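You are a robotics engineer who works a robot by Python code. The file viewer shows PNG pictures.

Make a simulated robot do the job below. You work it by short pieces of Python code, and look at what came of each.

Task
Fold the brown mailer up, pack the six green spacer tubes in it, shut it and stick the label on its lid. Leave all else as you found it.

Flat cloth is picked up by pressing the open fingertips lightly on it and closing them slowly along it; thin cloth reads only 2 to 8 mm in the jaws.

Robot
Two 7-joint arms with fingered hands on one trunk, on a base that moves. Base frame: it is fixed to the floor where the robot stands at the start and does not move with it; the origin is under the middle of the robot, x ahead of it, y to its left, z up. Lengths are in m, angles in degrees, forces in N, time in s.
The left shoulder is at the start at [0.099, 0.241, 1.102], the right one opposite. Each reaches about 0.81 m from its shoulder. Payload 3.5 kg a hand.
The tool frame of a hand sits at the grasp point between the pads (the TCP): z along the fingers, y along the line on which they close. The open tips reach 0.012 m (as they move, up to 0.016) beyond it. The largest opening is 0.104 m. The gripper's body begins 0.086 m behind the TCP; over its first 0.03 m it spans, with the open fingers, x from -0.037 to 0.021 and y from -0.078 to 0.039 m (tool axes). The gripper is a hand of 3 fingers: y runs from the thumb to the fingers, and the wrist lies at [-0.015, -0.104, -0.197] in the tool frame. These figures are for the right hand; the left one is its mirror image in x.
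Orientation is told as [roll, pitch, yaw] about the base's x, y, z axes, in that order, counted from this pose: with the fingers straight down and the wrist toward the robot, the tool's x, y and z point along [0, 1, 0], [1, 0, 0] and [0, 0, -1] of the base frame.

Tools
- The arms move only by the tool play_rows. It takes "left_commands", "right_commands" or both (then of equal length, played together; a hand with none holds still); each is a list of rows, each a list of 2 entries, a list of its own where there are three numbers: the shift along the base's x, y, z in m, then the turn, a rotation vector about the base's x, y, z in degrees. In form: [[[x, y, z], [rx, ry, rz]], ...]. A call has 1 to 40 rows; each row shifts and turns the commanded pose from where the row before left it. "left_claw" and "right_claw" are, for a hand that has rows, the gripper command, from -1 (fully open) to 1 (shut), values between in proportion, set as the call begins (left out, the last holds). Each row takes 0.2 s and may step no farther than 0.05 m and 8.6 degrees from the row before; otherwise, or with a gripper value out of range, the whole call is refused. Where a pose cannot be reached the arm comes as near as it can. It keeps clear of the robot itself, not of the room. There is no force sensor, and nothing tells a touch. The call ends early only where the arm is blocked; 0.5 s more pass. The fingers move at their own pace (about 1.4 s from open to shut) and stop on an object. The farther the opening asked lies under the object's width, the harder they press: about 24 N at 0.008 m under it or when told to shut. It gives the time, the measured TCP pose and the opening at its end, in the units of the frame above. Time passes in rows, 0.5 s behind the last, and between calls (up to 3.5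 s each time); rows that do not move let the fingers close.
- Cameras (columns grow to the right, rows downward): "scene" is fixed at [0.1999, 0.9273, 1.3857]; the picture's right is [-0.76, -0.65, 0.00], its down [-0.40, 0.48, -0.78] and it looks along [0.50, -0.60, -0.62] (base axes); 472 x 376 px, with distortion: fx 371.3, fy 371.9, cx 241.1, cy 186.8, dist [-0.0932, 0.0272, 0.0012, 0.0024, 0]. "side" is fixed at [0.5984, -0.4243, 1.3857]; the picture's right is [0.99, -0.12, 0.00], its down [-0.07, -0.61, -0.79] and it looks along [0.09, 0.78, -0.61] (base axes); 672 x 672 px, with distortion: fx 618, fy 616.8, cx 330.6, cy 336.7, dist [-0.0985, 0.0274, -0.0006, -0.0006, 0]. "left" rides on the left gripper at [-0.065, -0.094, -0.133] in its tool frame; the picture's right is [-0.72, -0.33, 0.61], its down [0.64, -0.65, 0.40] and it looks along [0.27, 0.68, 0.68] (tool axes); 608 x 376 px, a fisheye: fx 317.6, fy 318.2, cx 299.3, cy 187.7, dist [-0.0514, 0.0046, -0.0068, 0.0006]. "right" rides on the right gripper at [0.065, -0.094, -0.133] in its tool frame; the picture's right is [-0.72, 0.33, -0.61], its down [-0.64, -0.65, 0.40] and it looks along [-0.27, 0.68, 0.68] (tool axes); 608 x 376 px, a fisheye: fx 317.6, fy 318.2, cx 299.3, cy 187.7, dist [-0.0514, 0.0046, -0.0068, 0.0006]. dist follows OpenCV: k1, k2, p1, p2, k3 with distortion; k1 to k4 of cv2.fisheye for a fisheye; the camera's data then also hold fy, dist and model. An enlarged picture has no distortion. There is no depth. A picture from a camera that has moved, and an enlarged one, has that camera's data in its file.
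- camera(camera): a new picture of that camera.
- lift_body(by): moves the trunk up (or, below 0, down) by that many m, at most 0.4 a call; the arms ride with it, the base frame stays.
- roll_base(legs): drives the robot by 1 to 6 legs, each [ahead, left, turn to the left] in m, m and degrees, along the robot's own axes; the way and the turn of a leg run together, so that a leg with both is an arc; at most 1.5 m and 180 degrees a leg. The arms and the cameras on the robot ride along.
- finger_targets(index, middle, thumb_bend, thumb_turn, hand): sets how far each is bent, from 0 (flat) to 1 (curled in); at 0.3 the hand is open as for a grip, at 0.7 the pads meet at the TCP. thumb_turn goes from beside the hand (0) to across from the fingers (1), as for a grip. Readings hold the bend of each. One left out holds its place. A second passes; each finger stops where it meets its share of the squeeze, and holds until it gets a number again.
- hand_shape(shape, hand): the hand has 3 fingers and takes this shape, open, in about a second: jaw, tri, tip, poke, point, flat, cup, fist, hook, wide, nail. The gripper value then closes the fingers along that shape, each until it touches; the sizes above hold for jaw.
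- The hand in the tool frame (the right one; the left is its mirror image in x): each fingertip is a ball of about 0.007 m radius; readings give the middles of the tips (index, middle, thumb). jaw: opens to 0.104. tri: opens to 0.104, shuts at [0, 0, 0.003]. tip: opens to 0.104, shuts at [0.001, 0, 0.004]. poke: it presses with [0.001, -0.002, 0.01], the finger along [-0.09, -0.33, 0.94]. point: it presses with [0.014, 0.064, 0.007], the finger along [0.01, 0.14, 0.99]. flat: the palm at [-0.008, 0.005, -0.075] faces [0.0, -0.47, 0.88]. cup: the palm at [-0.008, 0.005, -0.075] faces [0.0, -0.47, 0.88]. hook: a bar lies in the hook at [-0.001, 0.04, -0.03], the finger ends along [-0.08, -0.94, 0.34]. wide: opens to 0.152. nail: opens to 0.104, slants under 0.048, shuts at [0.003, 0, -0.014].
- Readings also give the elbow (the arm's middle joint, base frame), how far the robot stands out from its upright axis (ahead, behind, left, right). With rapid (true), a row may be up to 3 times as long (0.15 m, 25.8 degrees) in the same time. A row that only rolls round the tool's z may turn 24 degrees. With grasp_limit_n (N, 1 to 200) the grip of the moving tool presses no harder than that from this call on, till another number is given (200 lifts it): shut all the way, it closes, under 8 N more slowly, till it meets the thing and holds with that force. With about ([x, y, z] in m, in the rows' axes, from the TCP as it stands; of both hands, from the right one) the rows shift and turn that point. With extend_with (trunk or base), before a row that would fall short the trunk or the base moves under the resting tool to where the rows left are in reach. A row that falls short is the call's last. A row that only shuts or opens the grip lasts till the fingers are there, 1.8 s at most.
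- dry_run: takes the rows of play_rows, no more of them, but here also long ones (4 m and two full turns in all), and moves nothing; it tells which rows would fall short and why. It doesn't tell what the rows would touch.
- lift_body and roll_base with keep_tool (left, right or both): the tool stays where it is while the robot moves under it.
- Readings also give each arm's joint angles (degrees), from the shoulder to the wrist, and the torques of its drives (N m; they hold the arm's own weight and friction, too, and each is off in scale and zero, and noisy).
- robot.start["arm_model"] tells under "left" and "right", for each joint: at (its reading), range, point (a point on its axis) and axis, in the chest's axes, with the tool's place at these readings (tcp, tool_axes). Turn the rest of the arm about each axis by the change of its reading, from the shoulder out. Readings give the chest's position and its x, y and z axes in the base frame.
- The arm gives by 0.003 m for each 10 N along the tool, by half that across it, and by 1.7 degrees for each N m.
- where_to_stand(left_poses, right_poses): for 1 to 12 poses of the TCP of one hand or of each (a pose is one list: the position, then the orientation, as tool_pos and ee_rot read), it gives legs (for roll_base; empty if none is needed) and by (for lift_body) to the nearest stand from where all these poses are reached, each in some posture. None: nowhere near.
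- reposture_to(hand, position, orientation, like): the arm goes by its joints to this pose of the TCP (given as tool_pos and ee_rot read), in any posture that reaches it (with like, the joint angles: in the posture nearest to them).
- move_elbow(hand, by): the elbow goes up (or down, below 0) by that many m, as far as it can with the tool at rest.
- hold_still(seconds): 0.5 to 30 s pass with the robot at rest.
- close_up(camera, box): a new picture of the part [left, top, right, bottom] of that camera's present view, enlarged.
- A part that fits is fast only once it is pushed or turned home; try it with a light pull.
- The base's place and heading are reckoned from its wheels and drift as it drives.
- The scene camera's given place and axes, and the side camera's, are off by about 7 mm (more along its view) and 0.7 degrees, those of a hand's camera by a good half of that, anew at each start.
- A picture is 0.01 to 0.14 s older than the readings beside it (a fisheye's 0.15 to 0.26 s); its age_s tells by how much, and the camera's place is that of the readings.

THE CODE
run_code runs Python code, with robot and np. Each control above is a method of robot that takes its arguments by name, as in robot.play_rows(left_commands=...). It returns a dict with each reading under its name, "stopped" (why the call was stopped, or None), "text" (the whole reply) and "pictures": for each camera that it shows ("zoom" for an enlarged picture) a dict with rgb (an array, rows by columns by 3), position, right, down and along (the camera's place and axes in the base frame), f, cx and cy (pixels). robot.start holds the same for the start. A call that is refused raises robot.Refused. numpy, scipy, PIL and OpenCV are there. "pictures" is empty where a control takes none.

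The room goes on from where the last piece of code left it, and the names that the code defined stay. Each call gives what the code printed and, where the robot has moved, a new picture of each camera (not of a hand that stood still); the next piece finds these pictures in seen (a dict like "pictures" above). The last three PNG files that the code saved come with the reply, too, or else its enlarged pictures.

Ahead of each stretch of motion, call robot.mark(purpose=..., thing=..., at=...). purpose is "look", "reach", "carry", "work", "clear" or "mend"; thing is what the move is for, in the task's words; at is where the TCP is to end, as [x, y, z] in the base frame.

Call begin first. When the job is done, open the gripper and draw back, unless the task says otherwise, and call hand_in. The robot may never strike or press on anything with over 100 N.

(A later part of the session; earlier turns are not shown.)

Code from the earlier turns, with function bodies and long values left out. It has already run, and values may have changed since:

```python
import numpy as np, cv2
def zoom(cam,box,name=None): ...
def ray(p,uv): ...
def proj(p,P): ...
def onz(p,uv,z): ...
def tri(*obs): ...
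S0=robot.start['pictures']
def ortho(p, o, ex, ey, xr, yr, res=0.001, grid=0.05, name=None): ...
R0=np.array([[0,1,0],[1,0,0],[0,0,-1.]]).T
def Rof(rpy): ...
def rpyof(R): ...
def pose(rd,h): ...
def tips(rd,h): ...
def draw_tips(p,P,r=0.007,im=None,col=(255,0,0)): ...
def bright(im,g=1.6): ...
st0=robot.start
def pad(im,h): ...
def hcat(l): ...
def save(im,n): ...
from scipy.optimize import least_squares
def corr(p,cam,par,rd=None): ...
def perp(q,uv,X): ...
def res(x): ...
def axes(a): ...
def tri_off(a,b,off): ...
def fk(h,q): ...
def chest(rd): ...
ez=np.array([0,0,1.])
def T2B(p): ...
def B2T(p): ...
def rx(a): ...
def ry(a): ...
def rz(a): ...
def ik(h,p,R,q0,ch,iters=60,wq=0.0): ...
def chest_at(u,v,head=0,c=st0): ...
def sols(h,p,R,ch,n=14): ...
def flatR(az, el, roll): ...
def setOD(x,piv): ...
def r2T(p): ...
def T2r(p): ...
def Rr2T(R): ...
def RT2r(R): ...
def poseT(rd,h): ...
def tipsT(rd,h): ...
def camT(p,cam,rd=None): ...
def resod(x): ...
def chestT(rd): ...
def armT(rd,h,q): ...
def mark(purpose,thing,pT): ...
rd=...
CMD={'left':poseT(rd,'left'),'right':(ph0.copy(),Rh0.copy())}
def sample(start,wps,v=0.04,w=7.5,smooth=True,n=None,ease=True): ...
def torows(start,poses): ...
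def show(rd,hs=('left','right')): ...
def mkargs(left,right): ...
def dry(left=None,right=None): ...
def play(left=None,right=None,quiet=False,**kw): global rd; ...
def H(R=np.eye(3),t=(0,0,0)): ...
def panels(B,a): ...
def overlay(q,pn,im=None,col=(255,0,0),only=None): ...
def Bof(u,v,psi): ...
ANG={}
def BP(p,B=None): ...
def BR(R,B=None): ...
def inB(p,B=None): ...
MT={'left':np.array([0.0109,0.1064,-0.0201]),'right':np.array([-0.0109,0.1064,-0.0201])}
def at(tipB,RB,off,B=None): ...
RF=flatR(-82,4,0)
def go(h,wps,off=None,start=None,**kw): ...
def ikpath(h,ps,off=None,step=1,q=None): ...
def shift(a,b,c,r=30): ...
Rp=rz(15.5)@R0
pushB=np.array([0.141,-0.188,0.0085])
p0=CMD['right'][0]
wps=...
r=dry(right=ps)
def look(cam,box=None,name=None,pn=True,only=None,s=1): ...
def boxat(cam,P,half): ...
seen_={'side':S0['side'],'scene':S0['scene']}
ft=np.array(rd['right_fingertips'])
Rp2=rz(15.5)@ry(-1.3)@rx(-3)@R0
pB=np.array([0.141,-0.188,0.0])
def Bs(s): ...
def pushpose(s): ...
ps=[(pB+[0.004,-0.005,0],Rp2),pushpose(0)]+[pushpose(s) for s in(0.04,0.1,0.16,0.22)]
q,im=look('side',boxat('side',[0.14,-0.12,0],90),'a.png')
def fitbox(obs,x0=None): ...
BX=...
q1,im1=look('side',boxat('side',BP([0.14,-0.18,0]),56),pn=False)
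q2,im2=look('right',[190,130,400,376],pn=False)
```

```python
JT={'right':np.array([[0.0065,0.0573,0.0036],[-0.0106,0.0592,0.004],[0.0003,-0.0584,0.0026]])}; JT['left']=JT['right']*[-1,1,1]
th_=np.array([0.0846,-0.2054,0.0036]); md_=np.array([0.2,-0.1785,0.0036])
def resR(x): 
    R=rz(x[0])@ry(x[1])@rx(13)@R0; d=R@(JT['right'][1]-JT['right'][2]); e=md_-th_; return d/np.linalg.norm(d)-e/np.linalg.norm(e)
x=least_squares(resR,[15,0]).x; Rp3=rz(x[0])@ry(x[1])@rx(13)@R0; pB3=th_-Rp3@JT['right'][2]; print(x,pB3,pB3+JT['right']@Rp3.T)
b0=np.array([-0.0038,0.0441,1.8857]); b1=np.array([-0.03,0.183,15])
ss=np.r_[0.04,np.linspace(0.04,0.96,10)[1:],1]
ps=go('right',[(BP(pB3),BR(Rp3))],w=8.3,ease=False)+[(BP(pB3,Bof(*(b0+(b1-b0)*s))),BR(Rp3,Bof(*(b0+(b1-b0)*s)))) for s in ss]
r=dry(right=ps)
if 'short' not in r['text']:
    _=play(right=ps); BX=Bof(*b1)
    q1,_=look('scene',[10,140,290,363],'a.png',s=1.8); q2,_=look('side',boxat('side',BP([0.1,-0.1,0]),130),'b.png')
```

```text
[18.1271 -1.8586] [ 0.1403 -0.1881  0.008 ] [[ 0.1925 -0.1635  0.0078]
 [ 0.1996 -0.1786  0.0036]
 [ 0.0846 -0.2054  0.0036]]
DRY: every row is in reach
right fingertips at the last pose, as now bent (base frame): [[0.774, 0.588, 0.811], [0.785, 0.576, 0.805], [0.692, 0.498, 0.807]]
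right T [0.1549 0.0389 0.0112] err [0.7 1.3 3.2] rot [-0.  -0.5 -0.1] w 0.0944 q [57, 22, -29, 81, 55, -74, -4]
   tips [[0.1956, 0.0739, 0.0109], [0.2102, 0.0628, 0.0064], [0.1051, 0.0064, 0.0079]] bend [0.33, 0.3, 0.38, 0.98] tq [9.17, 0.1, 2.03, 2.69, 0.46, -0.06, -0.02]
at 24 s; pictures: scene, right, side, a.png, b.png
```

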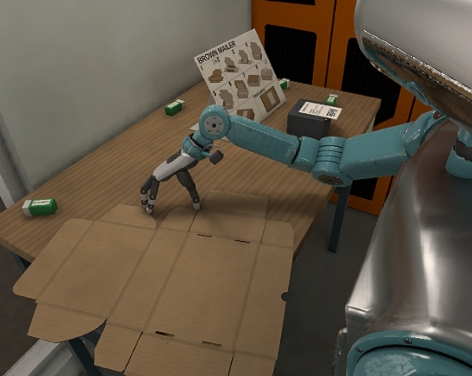

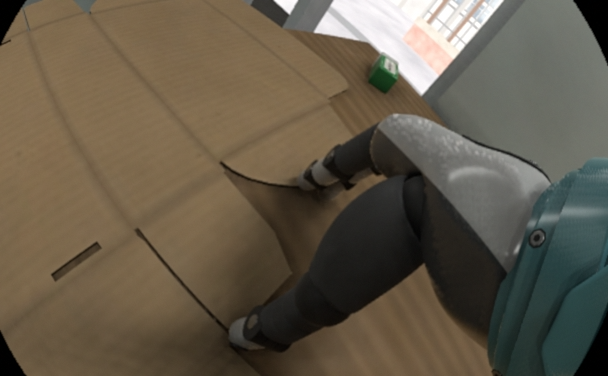

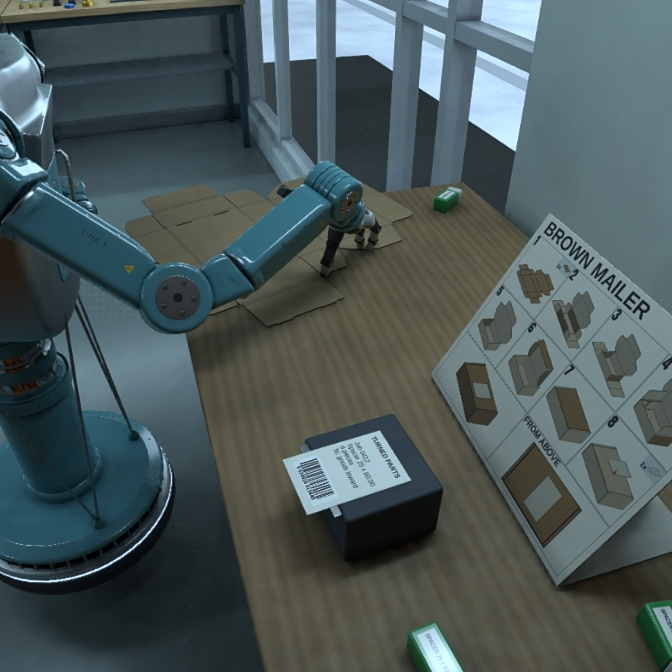

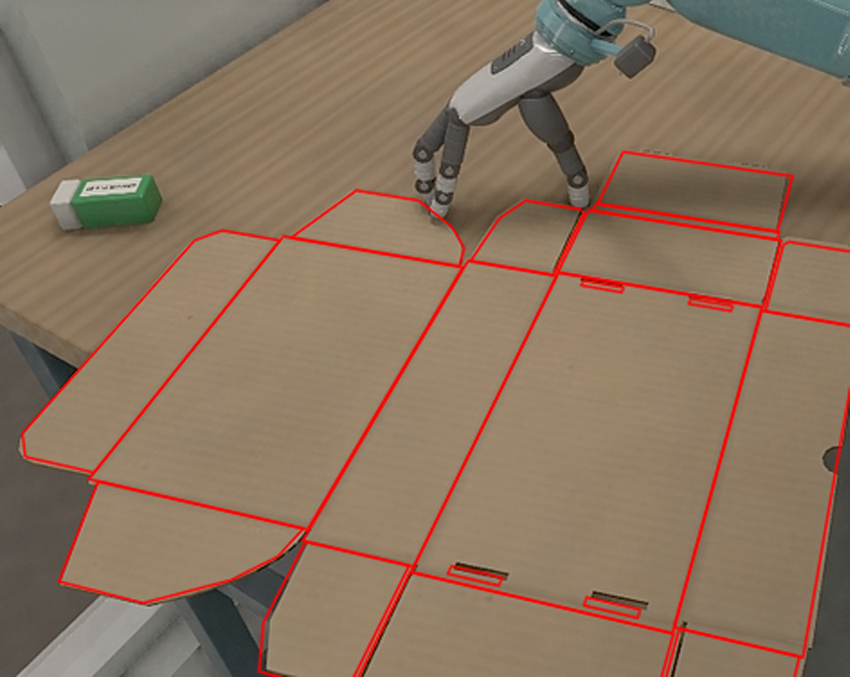

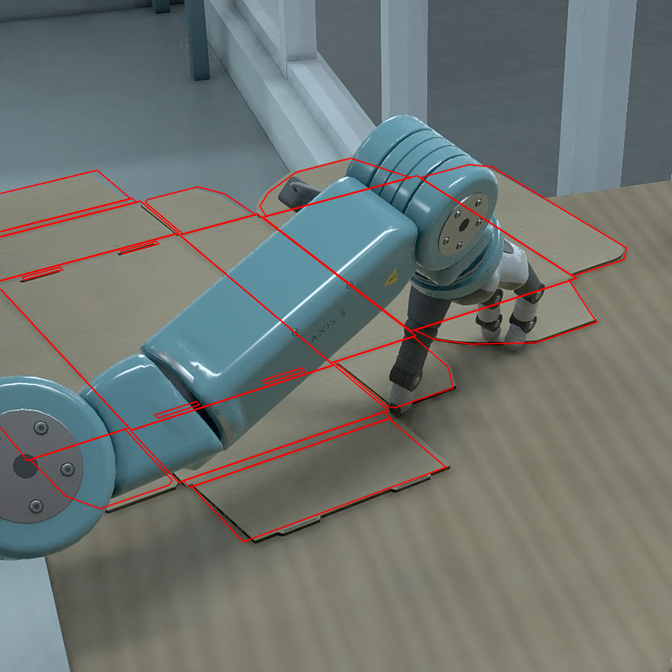

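```python
s_=lambda u,v:((u+.5)/1.8-.5,(v+.5)/1.8-.5)
BX=fitbox([(q1,s_(454,566),(0.058,0.1195,0)),(q1,s_(507,576),(0.026,0.1195,0)),(q1,s_(593,594),(-0.026,0.1195,0)),(q1,s_(647,605),(-0.058,0.1195,0)),
 (q2,(21,280),(-0.058,0.1195,0)),(q2,(62,272),(-0.026,0.1195,0)),(q2,(119,253),(0.026,0.1195,0)),(q2,(159,245),(0.058,0.1195,0)),(q2,(450,466),(0.073,-0.278,0)),(q1,s_(62,585),(0.2785,0.179,0))])
hp=np.array([-0.005,-0.035,0.0085]); Rh=rz(60)@R0
p0=CMD['right'][0]
psR=go('right',[(p0+[0.0,-0.004,0.03],CMD['right'][1]),(BP([0.05,-0.09,0.055]),BR(rz(45)@R0)),(BP(hp+[0,0,0.025]),BR(Rh)),(BP(hp+[0,0,0.008]),BR(Rh))],v=0.04,w=8)+[(BP(hp),BR(Rh))]
def fw(th,r=0.052,v=0.08,d=0.010):
    t=np.radians(th); return np.array([-0.0795-r*np.cos(t)-d*np.sin(t),v,r*np.sin(t)-d*np.cos(t)])
psL=go('left',[at(fw(0)+[-0.004,0.01,-0.017],RF,MT['left'])],n=len(psR))
print(BP(fw(0)),BP(fw(20)),BP(fw(30)))
r=dry(psL,psR)
if 'short' not in r['text']:
    mark('reach','brown mailer',psR[-1][0]); _=play(psL,psR,right_claw=-0.7)
```

```text
box [-0.0292  0.1791 16.0528] rms mm 1.33
[-0.1777  0.2196 -0.01  ] [-0.178   0.2195  0.0084] [-0.1758  0.2201  0.0173]
DRY: every row is in reach
left fingertips at the last pose, as now bent (base frame): [[0.342, 0.654, 0.775], [0.366, 0.66, 0.775], [0.291, 0.675, 0.769]]
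right fingertips at the last pose, as now bent (base frame): [[0.535, 0.663, 0.806], [0.553, 0.668, 0.806], [0.537, 0.553, 0.809]]
left T [-0.2236  0.2943 -0.1046] err [ 1.8  0.9 -0.8] rot [-0.2  0.1 -0.1] w 0.0 q [-34, 13, 5, 126, 87, -60, -91]
   tips [[-0.2074, 0.2288, -0.0279], [-0.1825, 0.2292, -0.0277], [-0.2532, 0.2601, -0.0338]] bend [0.0, 0.0, 0.7, 0.0] tq [-3.25, 0.49, 0.71, 4.97, 0.8, -0.06, 0.03]
right T [-0.0248  0.1458  0.0124] err [-0.5  1.8  3.9] rot [ 0.6 -0.4 -0.1] w 0.0882 q [49, 23, -43, 114, 59, -84, -16]
   tips [[-0.0184, 0.1973, 0.0084], [-0.0018, 0.1911, 0.0091], [-0.0382, 0.0953, 0.0088]] bend [0.36, 0.37, 0.36, 0.98] tq [6.33, 1.8, 2.47, 1.47, -0.04, -0.12, -0.09]
at 28 s; pictures: scene, right, left, side
```

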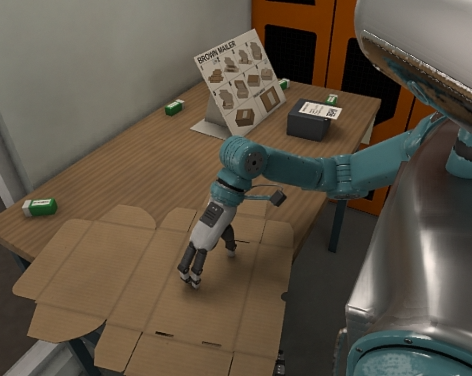

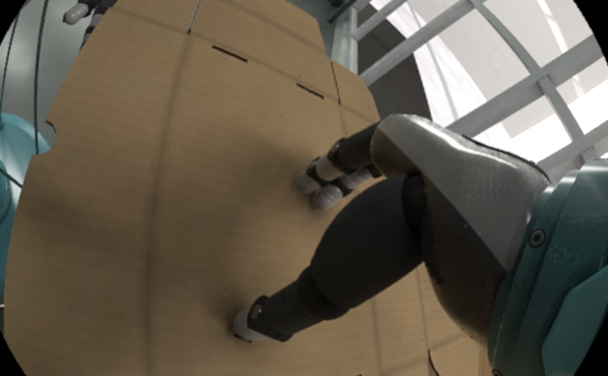

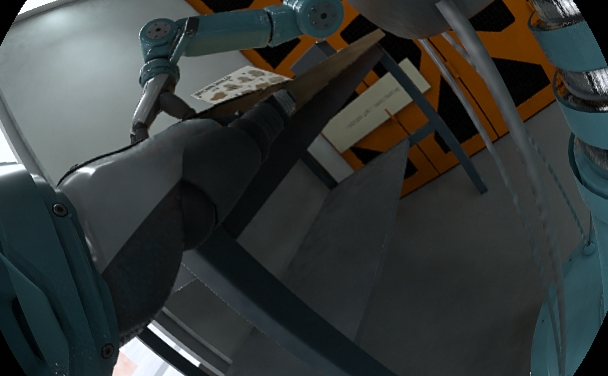

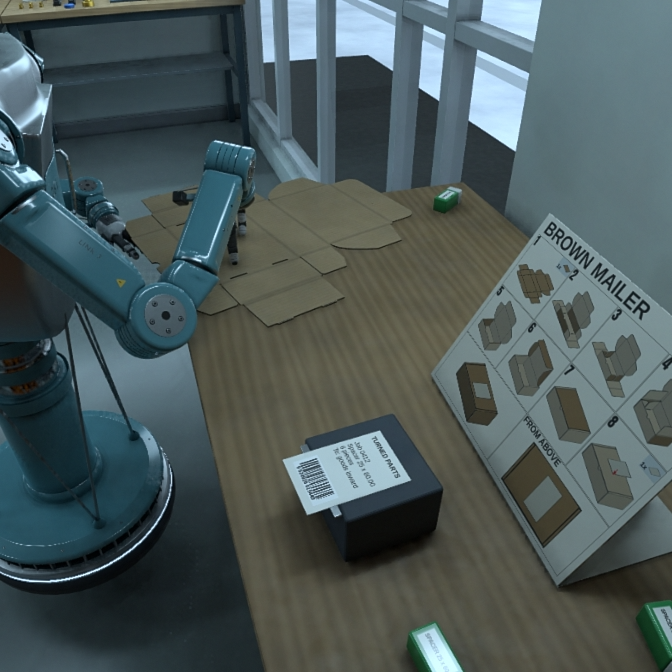

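```python
ps=[at(fw(t),RF,MT['left']) for t in(-5,8,22,37,52,67,81,93,103)]
mark('work','brown mailer',ps[-1][0]); _=play(ps)
ANG['F']=103
q1,im1=look('right',None,'a.png',s=1.6,only=['F','FL','FR','base']); q2,_=look('scene',[150,210,360,376],'b.png',s=1.8,only=['F','FL','FR','base'])
```

```text
left T [-0.1664  0.301  -0.0228] err [0.5 1.2 1.1] rot [-0.  -0.2 -0.7] w 0.0 q [-22, 18, 7, 137, 82, -64, -67]
   tips [[-0.1513, 0.2352, 0.0538], [-0.1277, 0.2341, 0.0552], [-0.1967, 0.267, 0.0477]] bend [0.0, 0.0, 0.7, 0.0] tq [0.95, 1.83, 1.66, 5.46, 1.2, 1.15, 0.32]
at 31 s; pictures: scene, left, side, a.png, b.png
```

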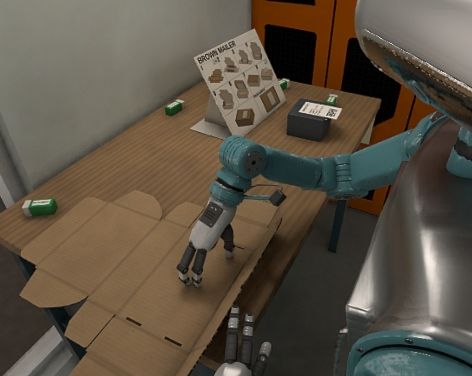

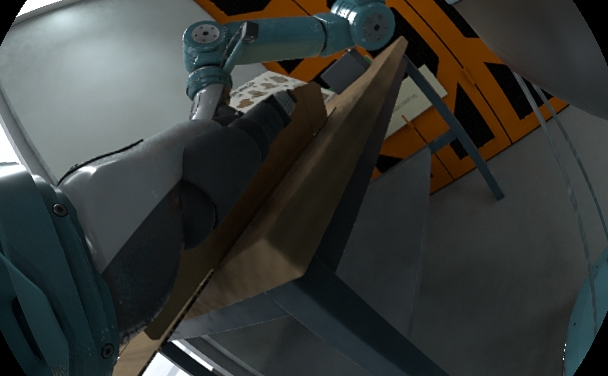

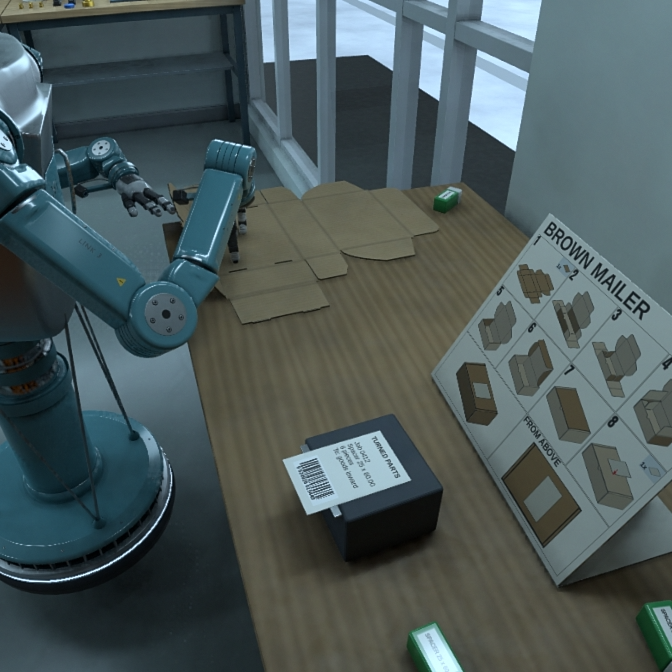

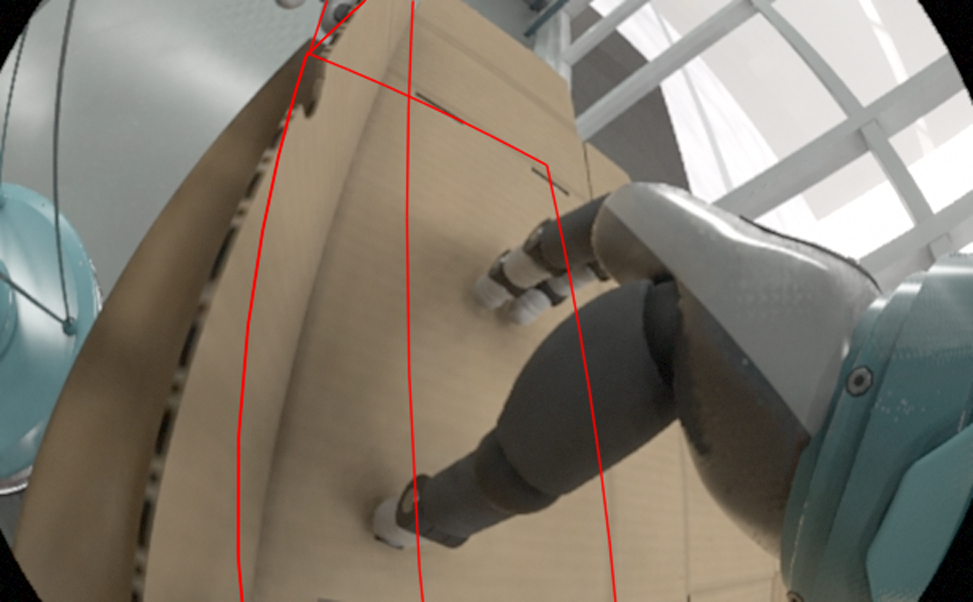

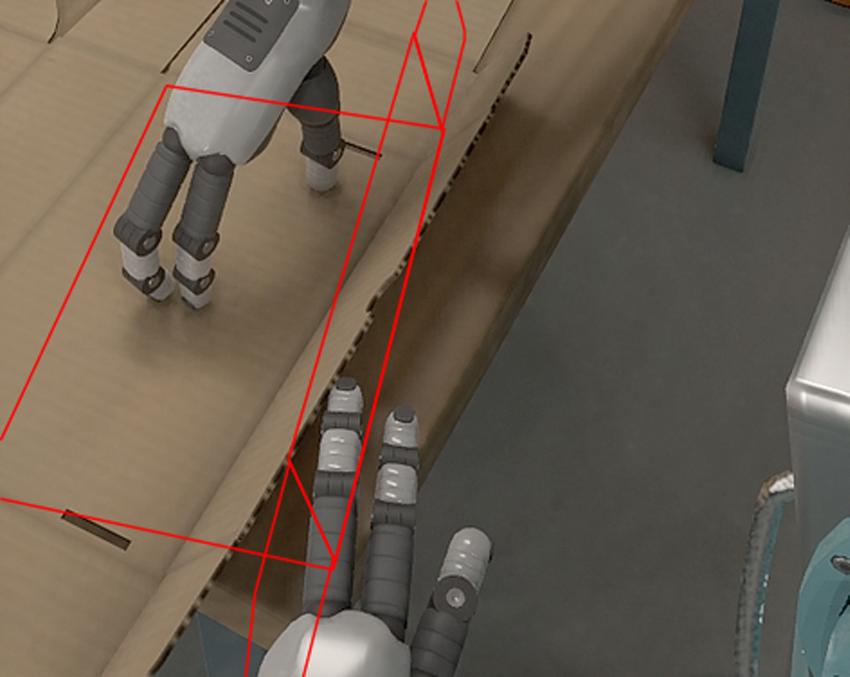

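```python
q1,im1=look('scene',[10,165,290,376],pn=False); q2,im2=look('side',[150,150,450,340],pn=False); q3,im3=look('right',None,pn=False)
save(cv2.resize(im1,None,fx=2,fy=2,interpolation=cv2.INTER_CUBIC),'a.png'); save(im2,'b.png'); 
q4,im4=look('left',[120,40,420,376],pn=False); save(im4,'c.png')
r2=robot.camera(camera='right'); print(r2['text'][:200]); show(rd)
```

```text
taken
left T [-0.1664  0.301  -0.0228] err [0.5 1.2 1.1] rot [-0.  -0.2 -0.7] w 0.0 q [-22, 18, 7, 137, 82, -64, -67]
   tips [[-0.1513, 0.2352, 0.0538], [-0.1277, 0.2341, 0.0552], [-0.1967, 0.267, 0.0477]] bend [0.0, 0.0, 0.7, 0.0] tq [0.95, 1.83, 1.66, 5.46, 1.2, 1.15, 0.32]
right T [-0.024   0.1457  0.0138] err [0.3 1.7 5.3] rot [ 0.4 -0.3 -0.2] w 0.0911 q [50, 23, -43, 114, 59, -85, -16]
   tips [[-0.0177, 0.1959, 0.0103], [0.0004, 0.199, 0.0101], [-0.0375, 0.0952, 0.0104]] bend [0.37, 0.32, 0.36, 0.98] tq [5.97, 1.96, 1.81, 1.78, 0.37, -0.43, -0.08]
at 31 s; pictures: a.png, b.png, c.png
```

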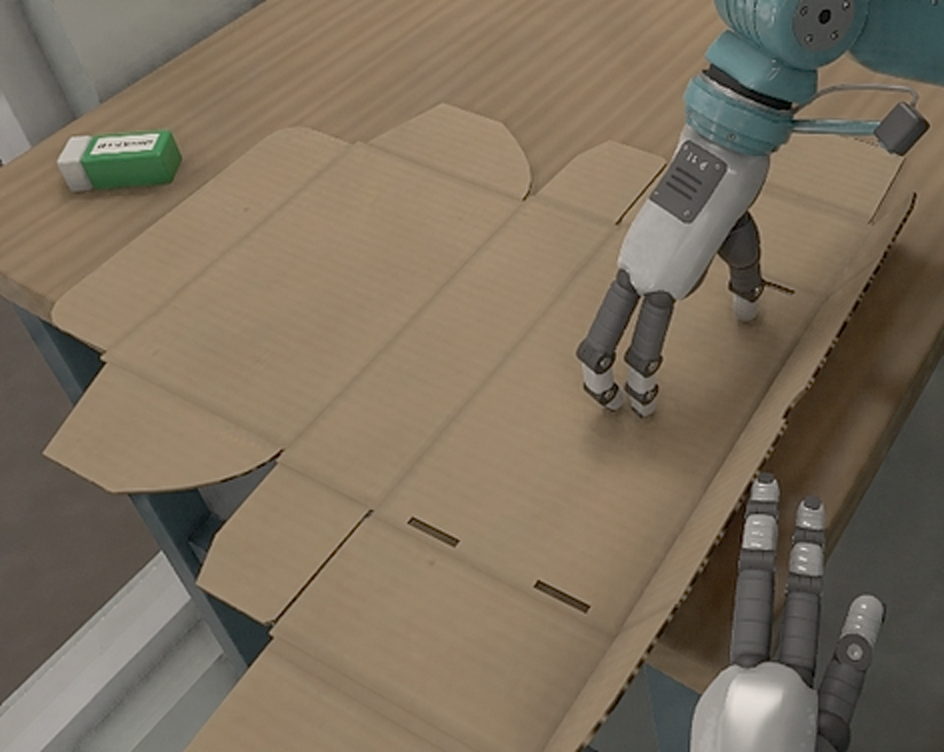

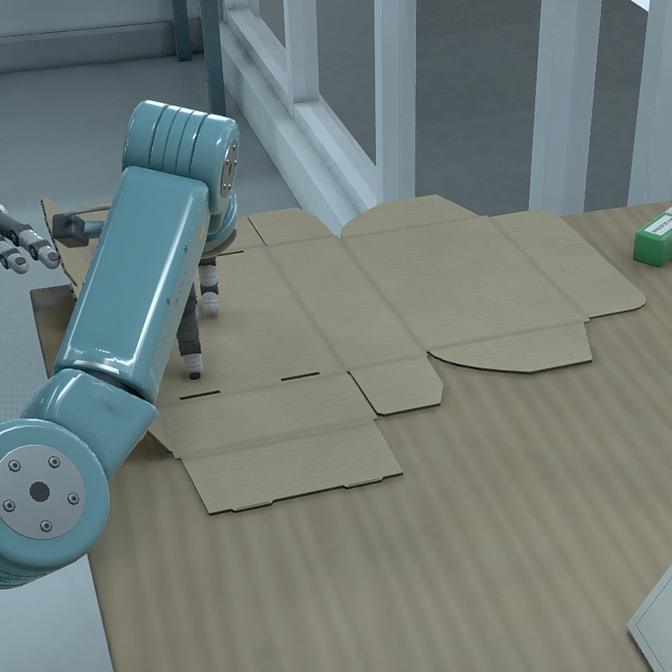

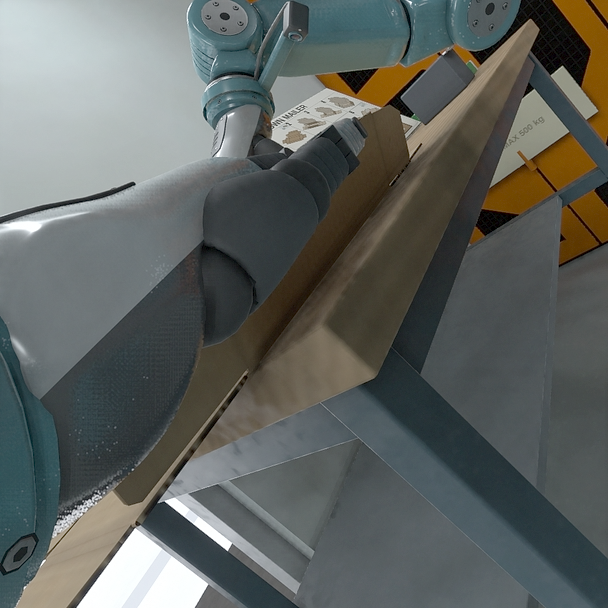

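```python
s2=lambda u,v:((u+.5)/2-.5,(v+.5)/2-.5)
obs=[(q1,s2(409,521),(0.058,0.1195,0)),(q1,s2(458,544),(0.026,0.1195,0)),(q1,s2(536,584),(-0.026,0.1195,0)),(q1,s2(589,609),(-0.058,0.1195,0)),(q1,s2(44,453),(0.2785,0.179,0)),(q1,s2(794,292),(-0.058,-0.1195,0)),
(q2,(181,398),(-0.058,-0.1195,0)),(q2,(219,392),(-0.026,-0.1195,0)),(q2,(281,380),(0.026,-0.1195,0)),(q2,(319,374),(0.058,-0.1195,0)),(q2,(402,473),(0.073,-0.278,0)),(q2,(211,513),(-0.073,-0.278,0)),(q2,(592,359),(0.2785,-0.179,0)),(q2,(243,251),(0.058,0.1195,0)),(q2,(436,195),(0.2785,0.179,0))]
BX=fitbox(obs)
s=least_squares(lambda x:np.concatenate([perp(q,uv,BP(P,H(rz(x[3])@ry(x[4])@rx(x[5]),x[:3]))) for q,uv,P in obs])*1000,[BX[0,3],BX[1,3],0,0,0,0]); print(s.x,np.sqrt(2*s.cost/len(obs)))
def fitang(q,uv,panel,idx,key,rng_=(-60,180)):
    """angle that brings corner idx of a panel nearest to the pixel"""
    best=min((np.linalg.norm(perp(q,uv,panels(BX,{**ANG,key:a})[panel][idx])),a) for a in np.arange(*rng_,0.5)); return round(best[1],1),round(best[0]*1000,1)
def fitedge(q,uv,panel,idx,key,rng_=(-60,180)):
    def dist(a):
        P=panels(BX,{**ANG,key:a})[panel]; Q=np.linspace(P[idx[0]],P[idx[1]],120); d=ray(q,uv)[0]; e=Q-q['position']; return np.linalg.norm(e-np.outer(e@d,d),axis=1).min()
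    best=min((dist(a),a) for a in np.arange(*rng_,0.5)); return round(best[1],1),round(best[0]*1000,1)
print(fitedge(q1,s2(815,380),'F',(1,2),'F',(0,130)),fitedge(q1,s2(715,548),'F',(1,2),'F',(0,130)))
print(inB(tipsT(rd,'left')),inB(tipsT(rd,'right')))
ANG['F']=fitedge(q1,s2(815,380),'F',(1,2),'F',(0,130))[0]
save(cv2.resize(overlay(q1,panels(BX,ANG)),None,fx=2,fy=2),'a.png'); save(cv2.resize(overlay(q3,panels(BX,ANG)),None,fx=1.6,fy=1.6),'b.png'); save(overlay(q4,panels(BX,ANG)),'c.png')
```

```text
box [0.0028 0.1931 2.3227] rms mm 0.96
[ 0.0027  0.1929  0.0003  2.3063 -0.0734 -0.0993] 0.8807081209041491
(np.float64(55.5), np.float64(0.9)) (np.float64(56.0), np.float64(0.8))
[[-0.1523  0.0482  0.0538]
 [-0.1288  0.0462  0.0552]
 [-0.1964  0.0819  0.0477]] [[-0.0203  0.0036  0.0103]
 [-0.0022  0.006   0.0101]
 [-0.0442 -0.0962  0.0104]]
at 31 s; pictures: a.png, b.png, c.png
```

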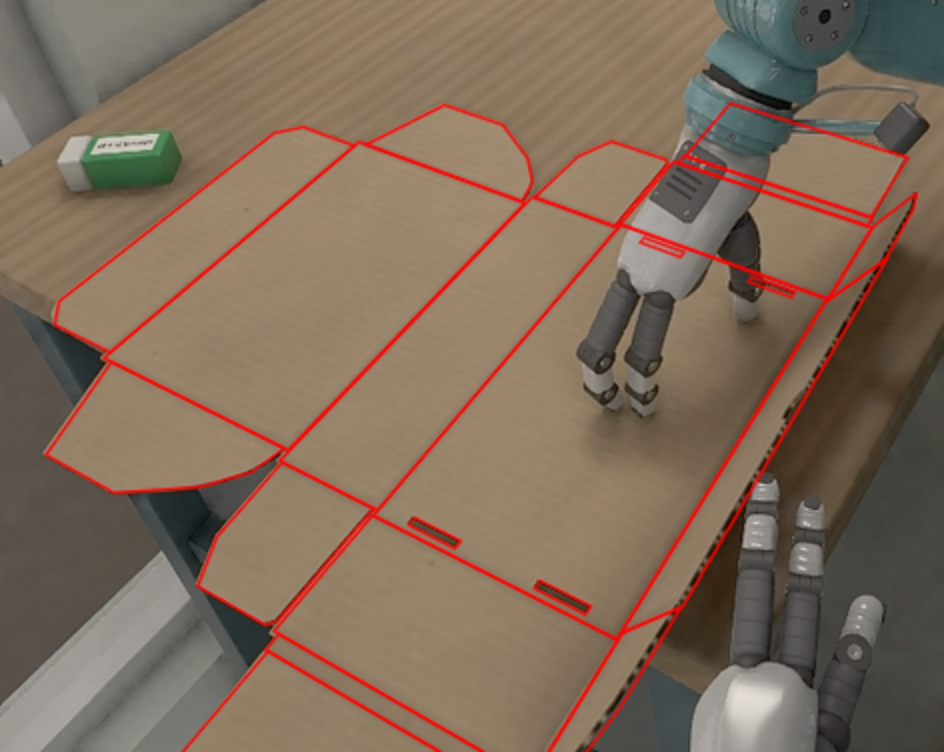

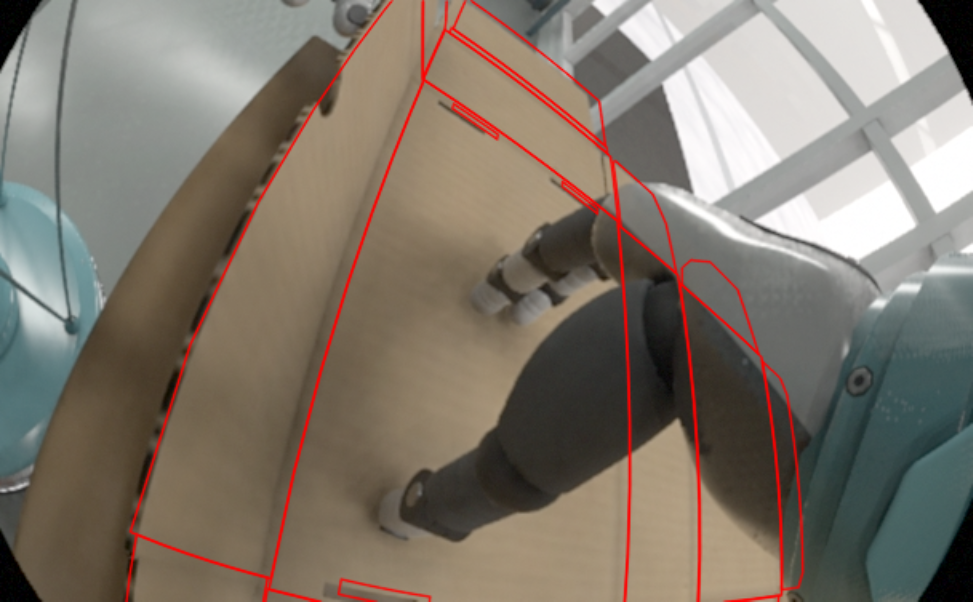

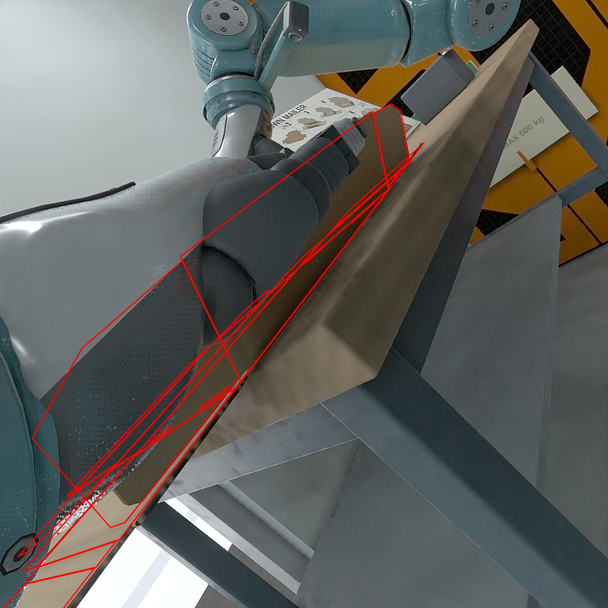

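```python
LOG=[]
rd_loaded=rd
ps=go('left',[(BP(fw(24,r=0.064,v=0.04))-CMD['left'][1]@MT['left'],CMD['left'][1])],v=0.015)
mark('mend','brown mailer',ps[-1][0]); _=play(ps); show(rd,['right'])
q1,im1=look('scene',[150,200,360,367],'a.png',s=2,only=['F','base']); q3,im3=look('right',None,'b.png',s=1.6,only=['F','base'])
```

```text
left T [-0.1806  0.2953 -0.061 ] err [ 1.2  2.7 -1.1] rot [-0.2  0.1 -0. ] w 0.0 q [-26, 16, 5, 132, 83, -61, -76]
   tips [[-0.1643, 0.2299, 0.0157], [-0.1381, 0.2302, 0.0175], [-0.2101, 0.2612, 0.0098]] bend [0.0, 0.0, 0.7, 0.0] tq [-1.58, 1.21, 0.24, 4.45, 0.7, 0.23, 0.04]
right T [-0.0241  0.1465  0.0114] err [0.3 2.4 2.9] rot [ 0.5 -0.2 -0.2] w 0.0881 q [49, 23, -43, 114, 59, -84, -16]
   tips [[-0.0177, 0.1967, 0.0079], [0.0002, 0.1974, 0.0093], [-0.036, 0.0982, 0.0078]] bend [0.37, 0.33, 0.37, 0.99] tq [6.54, 1.48, 2.3, 2.31, 0.21, -0.24, -0.05]
at 32 s; pictures: scene, left, side, a.png, b.png
```

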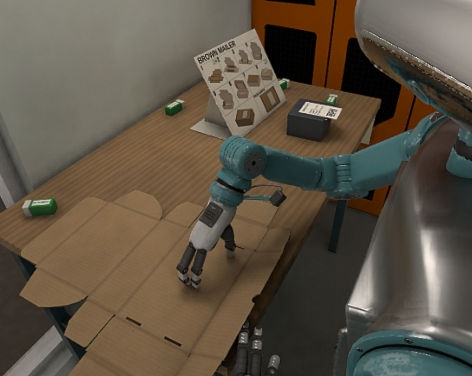

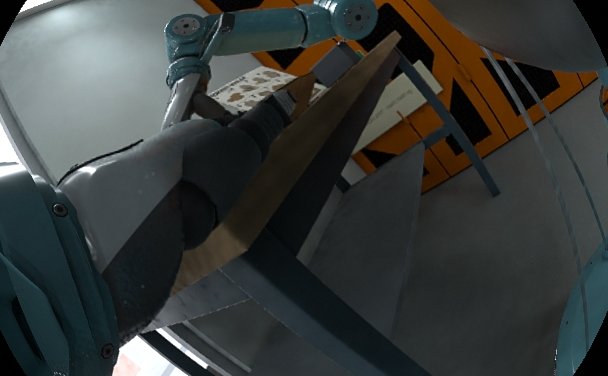

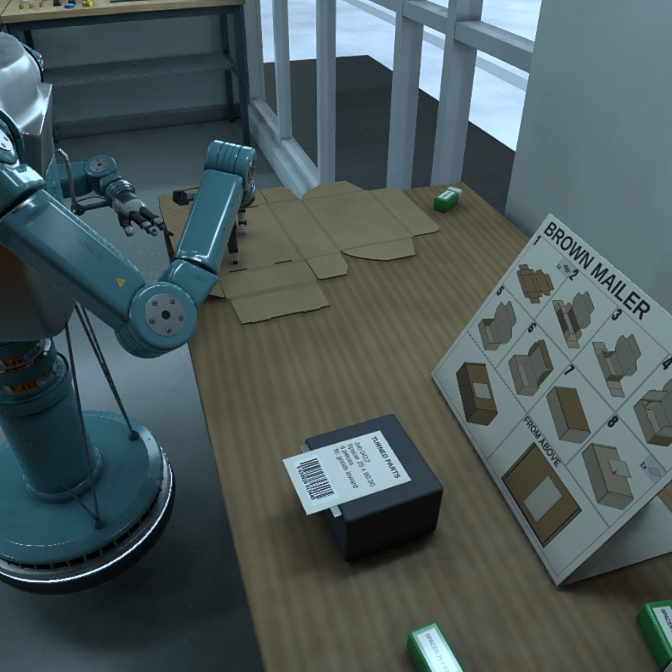

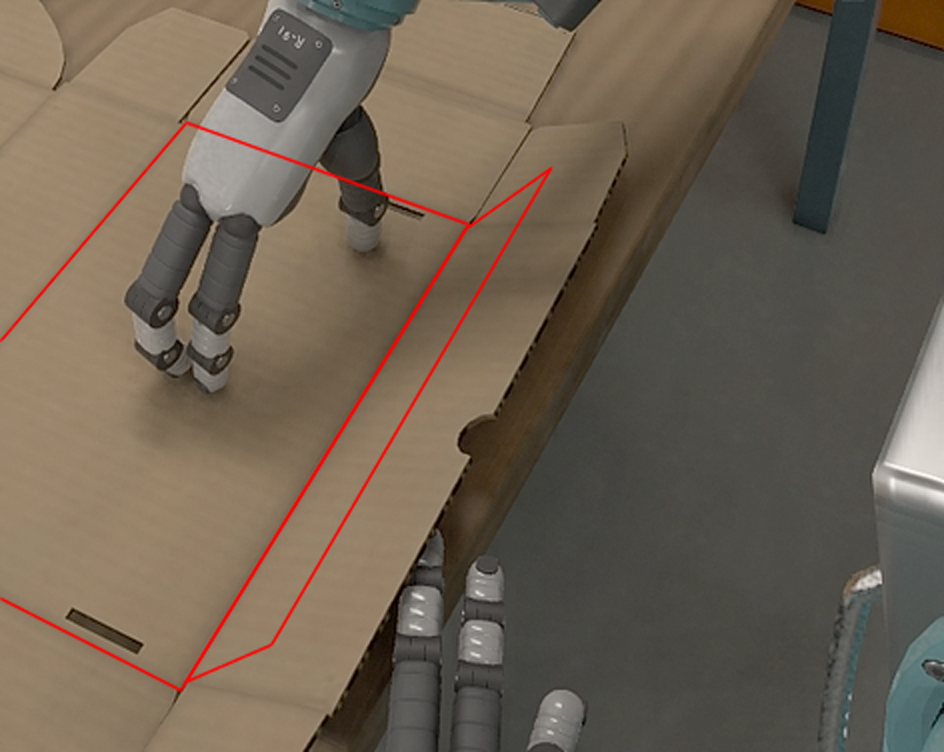

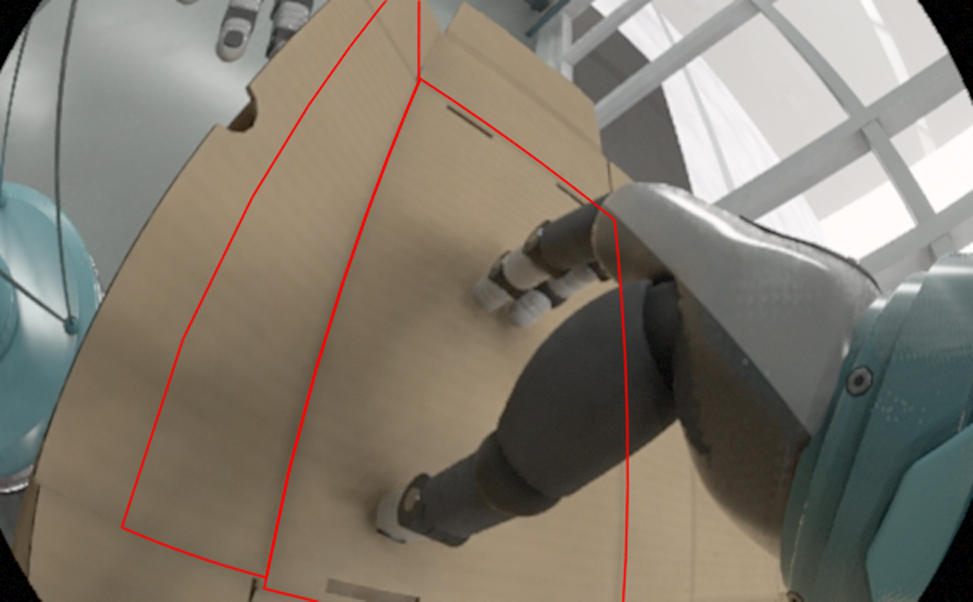

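```python
print(fitedge(q1,s2(560,290),'F',(1,2),'F',(0,130)),fitedge(q1,s2(400,600),'F',(1,2),'F',(0,130)))
s16=lambda u,v:((u+.5)/1.6-.5,(v+.5)/1.6-.5)
print(fitedge(q3,s16(150,225),'F',(1,2),'F',(0,130)),fitedge(q3,s16(80,355),'F',(1,2),'F',(0,130)))
t=inB(tipsT(rd,'left'))[1]; d=np.hypot(t[0]+.0795,t[2]); print(t,'finger allows',np.degrees(np.arctan2(t[2],-(t[0]+.0795))+np.arcsin(0.010/d)))
GD=[('left',[-12.9,46.6,64.5,136.6,73.7,-100,5.9],[0.86,9.35,3.46,1.42,-0.08,0.6,0.11]),('left',[-12.9,46.6,64.5,136.6,73.7,-100,5.9],[1.45,9.3,3.41,1.26,-0.01,0.57,0.07]),
('left',[-42.3,13.7,11.8,124.4,96.8,-64.0,-102.5],[-4.05,1.72,0.86,4.06,0.82,-0.29,0.1]),('left',[-34,13,5,126,87,-60,-91],[-3.25,0.49,0.71,4.97,0.8,-0.06,0.03]),
('right',[101.9,-1.6,-75.3,110.0,-123.5,114.4,-80.9],[9.6,0.2,4.9,-0.3,-0.6,-0.07,-0.05]),('right',[46.0,48.7,-21.3,120.0,77.4,-85.7,-15.0],[7.86,5.92,4.11,1.98,0.19,0.35,-0.04])]
def gfeat(h,q):
    cR=chest(st0)[1]; p,R,pts,ax=fk(h,q); up=cR.T@ez; m=1 if h=='right' else -1
    def col(x,j0): return np.array([ax[j]@np.cross(x-pts[j],up) if j<j0 else 0 for j in range(7)])
    def dcol(d): return np.array([ax[j]@np.cross(d,up) for j in range(7)])
    return np.stack([col(pts[3],3),col(pts[5],4),dcol(R[:,0]*m),dcol(R[:,1]),dcol(R[:,2])],1)
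TS=np.array([0.4,0.4,0.25,0.3,0.08,0.08,0.05])
def gfit():
    global GP
    A=np.vstack([gfeat(h,q)/TS[:,None] for h,q,t in GD]); b=np.concatenate([np.array(t)/TS for h,q,t in GD]); GP=np.linalg.lstsq(A,b,rcond=None)[0]; return (b-A@GP).reshape(-1,7)*TS
print(gfit().round(2),GP)
def force(r_,h,off):
    q=r_[h+'_joint angles']; p,R,pts,ax=fk(h,q); dt=np.array(r_[h+'_joint torques'])-gfeat(h,q)@GP
    J=np.cross(ax,p+R@off-pts); F=np.linalg.lstsq(J/TS[:,None],dt/TS,rcond=None)[0]
    return (BX[:3,:3].T@chestT(r_)[1]@F).round(1),dt.round(2)
print(force(rd_loaded,'left',MT['left']),force(rd,'left',MT['left'])); print(force(rd_loaded,'right',np.zeros(3)),force(rd,'right',np.zeros(3)))
```

```text
(np.float64(28.0), np.float64(0.5)) (np.float64(26.0), np.float64(0.1))
(np.float64(31.0), np.float64(0.3)) (np.float64(30.5), np.float64(0.4))
[-0.1393  0.0427  0.0175] finger allows 25.50988289790854
[[-0.    1.09  0.11  0.4  -0.06  0.08  0.08]
 [ 0.59  1.04  0.06  0.24  0.01  0.05  0.04]
 [ 0.34  0.34 -0.02 -0.08 -0.01 -0.07  0.05]
 [-0.22 -0.68  0.18  0.46 -0.02 -0.02 -0.02]
 [-1.47  0.29 -0.33 -0.23 -0.11 -0.11 -0.08]
 [-0.71  1.09 -0.24  0.19  0.01 -0.15 -0.07]] [23.29   15.6648  0.0523  0.5233  0.8725]
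(array([ 2.6, -0. ,  2.5]), array([ 1.8 , -0.17,  0.59,  0.96,  0.41,  0.8 ,  0.27])) (array([ 1.2, -2.7, -0.8]), array([-0.08, -0.42, -0.61, -0.18, -0.11,  0.02, -0.01]))
(array([-2.2, -0.6, -6.6]), array([-3.77,  1.82, -1.86, -1.24,  0.18, -0.93, -0.11])) (array([-1.5, -0.6, -5.3]), array([-3.18,  1.32, -1.38, -0.71,  0.02, -0.74, -0.08]))
at 32 s; pictures: none, as the robot has not moved
```

```python
GD.append(('left',rd['left_joint angles'],rd['left_joint torques'])); gfit()
ANG['F']=28
hp=np.array([0.003,0.015,0.002]); Rh=rz(72)@R0
p0=CMD['right'][0]
psR=go('right',[(p0+[0,0,0.014],CMD['right'][1]),(BP(hp+[0,0,0.022]),BR(Rh))],v=0.03)+[(BP(hp+[0,0,z_]),BR(Rh)) for z_ in(0.010,0.004,0)]
RF=flatR(-76,6,0)
psL=go('left',[at(fw(24,r=0.058,v=0.018),RF,MT['left'])],n=len(psR))
r=dry(psL,psR)
if 'short' not in r['text']:
    mark('mend','brown mailer',psR[-1][0]); _=play(psL,psR); print(force(rd,'right',np.zeros(3)),rd['right_fingertips'],inB(tipsT(rd,'right')))
    q1,im1=look('scene',[130,200,340,367],'a.png',s=2,only=['F','base'])
```

```text
DRY: every row is in reach
left fingertips at the last pose, as now bent (base frame): [[0.395, 0.646, 0.817], [0.421, 0.647, 0.818], [0.347, 0.673, 0.812]]
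right fingertips at the last pose, as now bent (base frame): [[0.553, 0.728, 0.8], [0.57, 0.732, 0.801], [0.552, 0.628, 0.801]]
left T [-0.1668  0.28   -0.0593] err [0.2 1.7 0.3] rot [ 0.1  0.1 -0. ] w 0.0 q [-16, 20, 0, 129, 80, -66, -71]
   tips [[-0.1587, 0.2101, 0.0148], [-0.1337, 0.2065, 0.0134], [-0.2, 0.2475, 0.0106]] bend [0.0, 0.0, 0.7, 0.0] tq [-0.24, 2.19, 0.95, 5.04, 0.75, 0.26, 0.08]
right T [0.0065 0.2114 0.012 ] err [ 1.3  3.2 10. ] rot [ 0.7 -0.4  0. ] w 0.0876 q [55, 12, -48, 102, 53, -82, -14]
   tips [[0.0148, 0.2623, 0.0083], [0.0302, 0.2571, 0.0088], [-0.0074, 0.1611, 0.0083]] bend [0.36, 0.37, 0.36, 0.98] tq [4.26, 1.41, 0.5, -0.46, -0.33, -0.77, -0.13]
(array([  0.4,   0.6, -14.5]), array([-6.49,  2.98, -3.13, -3.74, -0.5 , -1.28, -0.16])) [[0.0057, 0.0512, 0.0044], [-0.0105, 0.0503, 0.0039], [-0.0002, -0.0522, 0.003]] [[ 0.0148  0.0686  0.0083]
 [ 0.0299  0.0628  0.0088]
 [-0.0115 -0.0316  0.0083]]
at 34 s; pictures: scene, right, left, side, a.png
```

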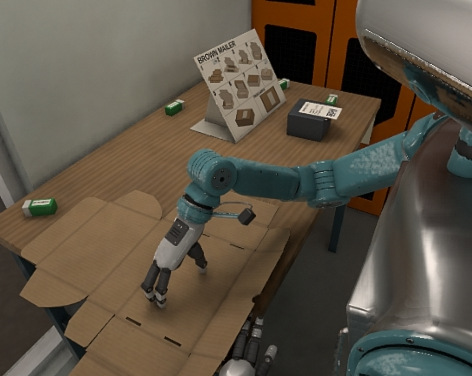

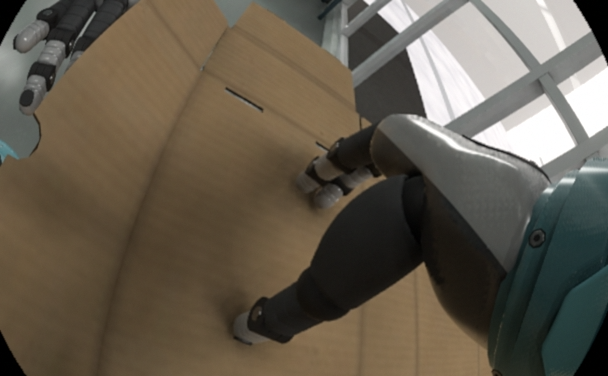

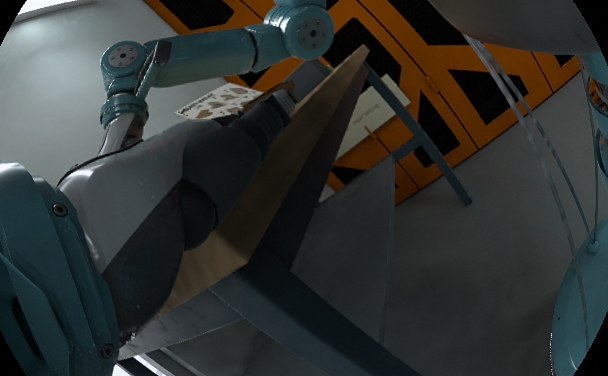

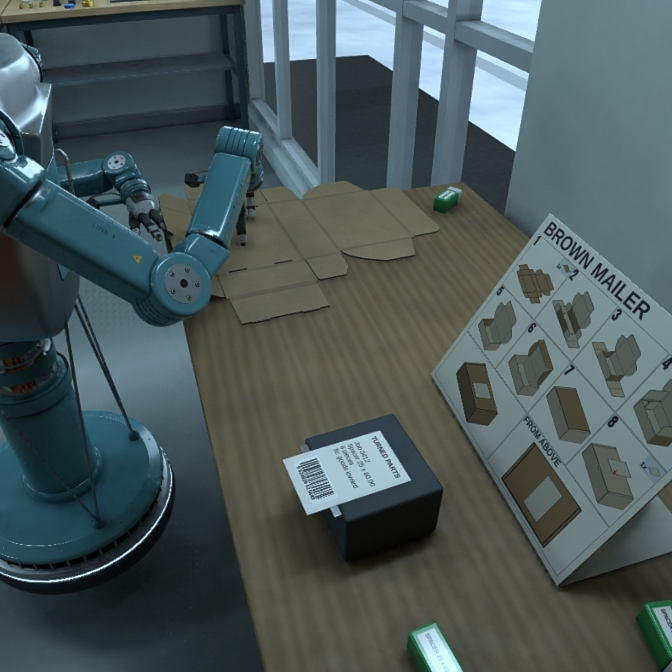

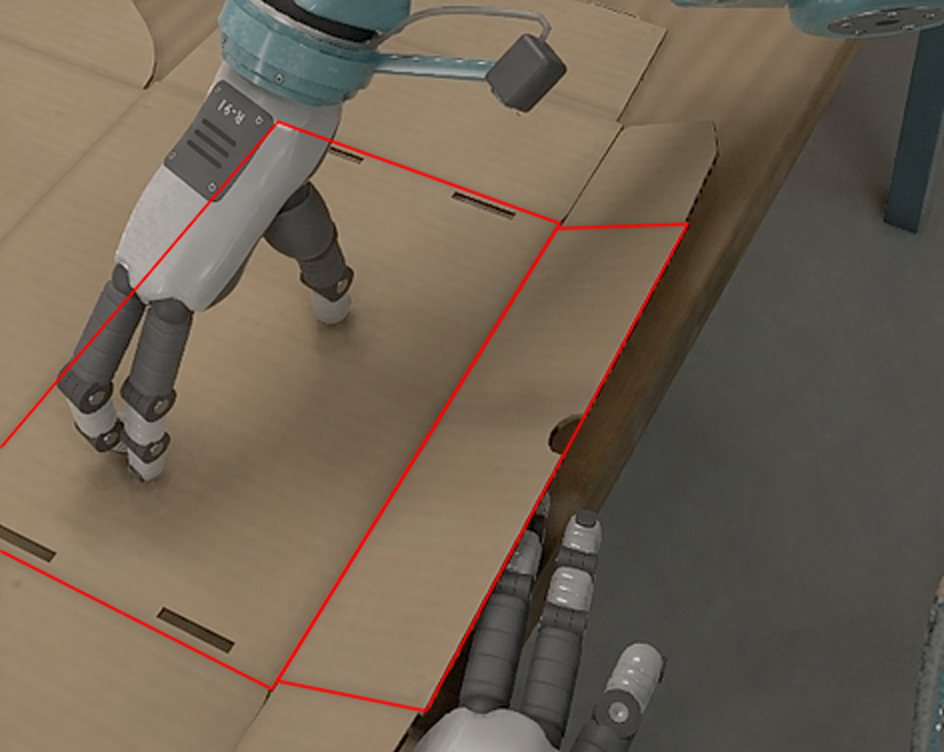

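```python
psR=[(BP(hp+[0,0,-0.003]),BR(Rh))]
ps=[at(fw(t,r=0.058,v=0.02),RF,MT['left']) for t in(31,43,56,69,82,92)]
mark('work','brown mailer',ps[-1][0]); _=play(ps,psR)
ANG['F']=90
print(force(rd,'left',MT['left']),force(rd,'right',np.zeros(3)),inB(tipsT(rd,'left')))
q1,im1=look('scene',[130,200,340,367],'a.png',s=2,only=['F','FL','FR','base']); q3,im3=look('right',None,'b.png',s=1.6,only=['F','base'])
```

```text
left T [-0.1202  0.284  -0.0154] err [-2.2  1.7  0.4] rot [ 0.4 -0.2 -0.5] w 0.0 q [-4, 22, 0, 130, 80, -70, -58]
   tips [[-0.1133, 0.2137, 0.0583], [-0.0924, 0.2101, 0.0557], [-0.1541, 0.2515, 0.0542]] bend [0.0, 0.01, 0.7, 0.0] tq [4.91, 2.39, 2.48, 4.44, 0.91, 1.6, 0.37]
right T [0.0056 0.2095 0.0121] err [ 0.4  1.2 13.1] rot [ 0.9 -0.6  0.1] w 0.0879 q [55, 12, -48, 102, 53, -82, -15]
   tips [[0.0138, 0.2604, 0.0086], [0.0294, 0.255, 0.0093], [-0.0082, 0.1592, 0.0082]] bend [0.36, 0.36, 0.37, 0.98] tq [2.4, 1.65, -0.98, -2.36, -0.5, -0.91, -0.07]
(array([ 4. , -0.7,  2.4]), array([ 2.74, -0.08,  0.97,  0.26,  0.17,  1.15,  0.32])) (array([  1.4,   3.1, -20.8]), array([-8.34,  3.21, -4.61, -5.62, -0.67, -1.43, -0.1 ])) [[-0.1151  0.0252  0.0583]
 [-0.0944  0.0208  0.0557]
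 [-0.1545  0.0646  0.0542]]
at 36 s; pictures: scene, left, side, a.png, b.png
```

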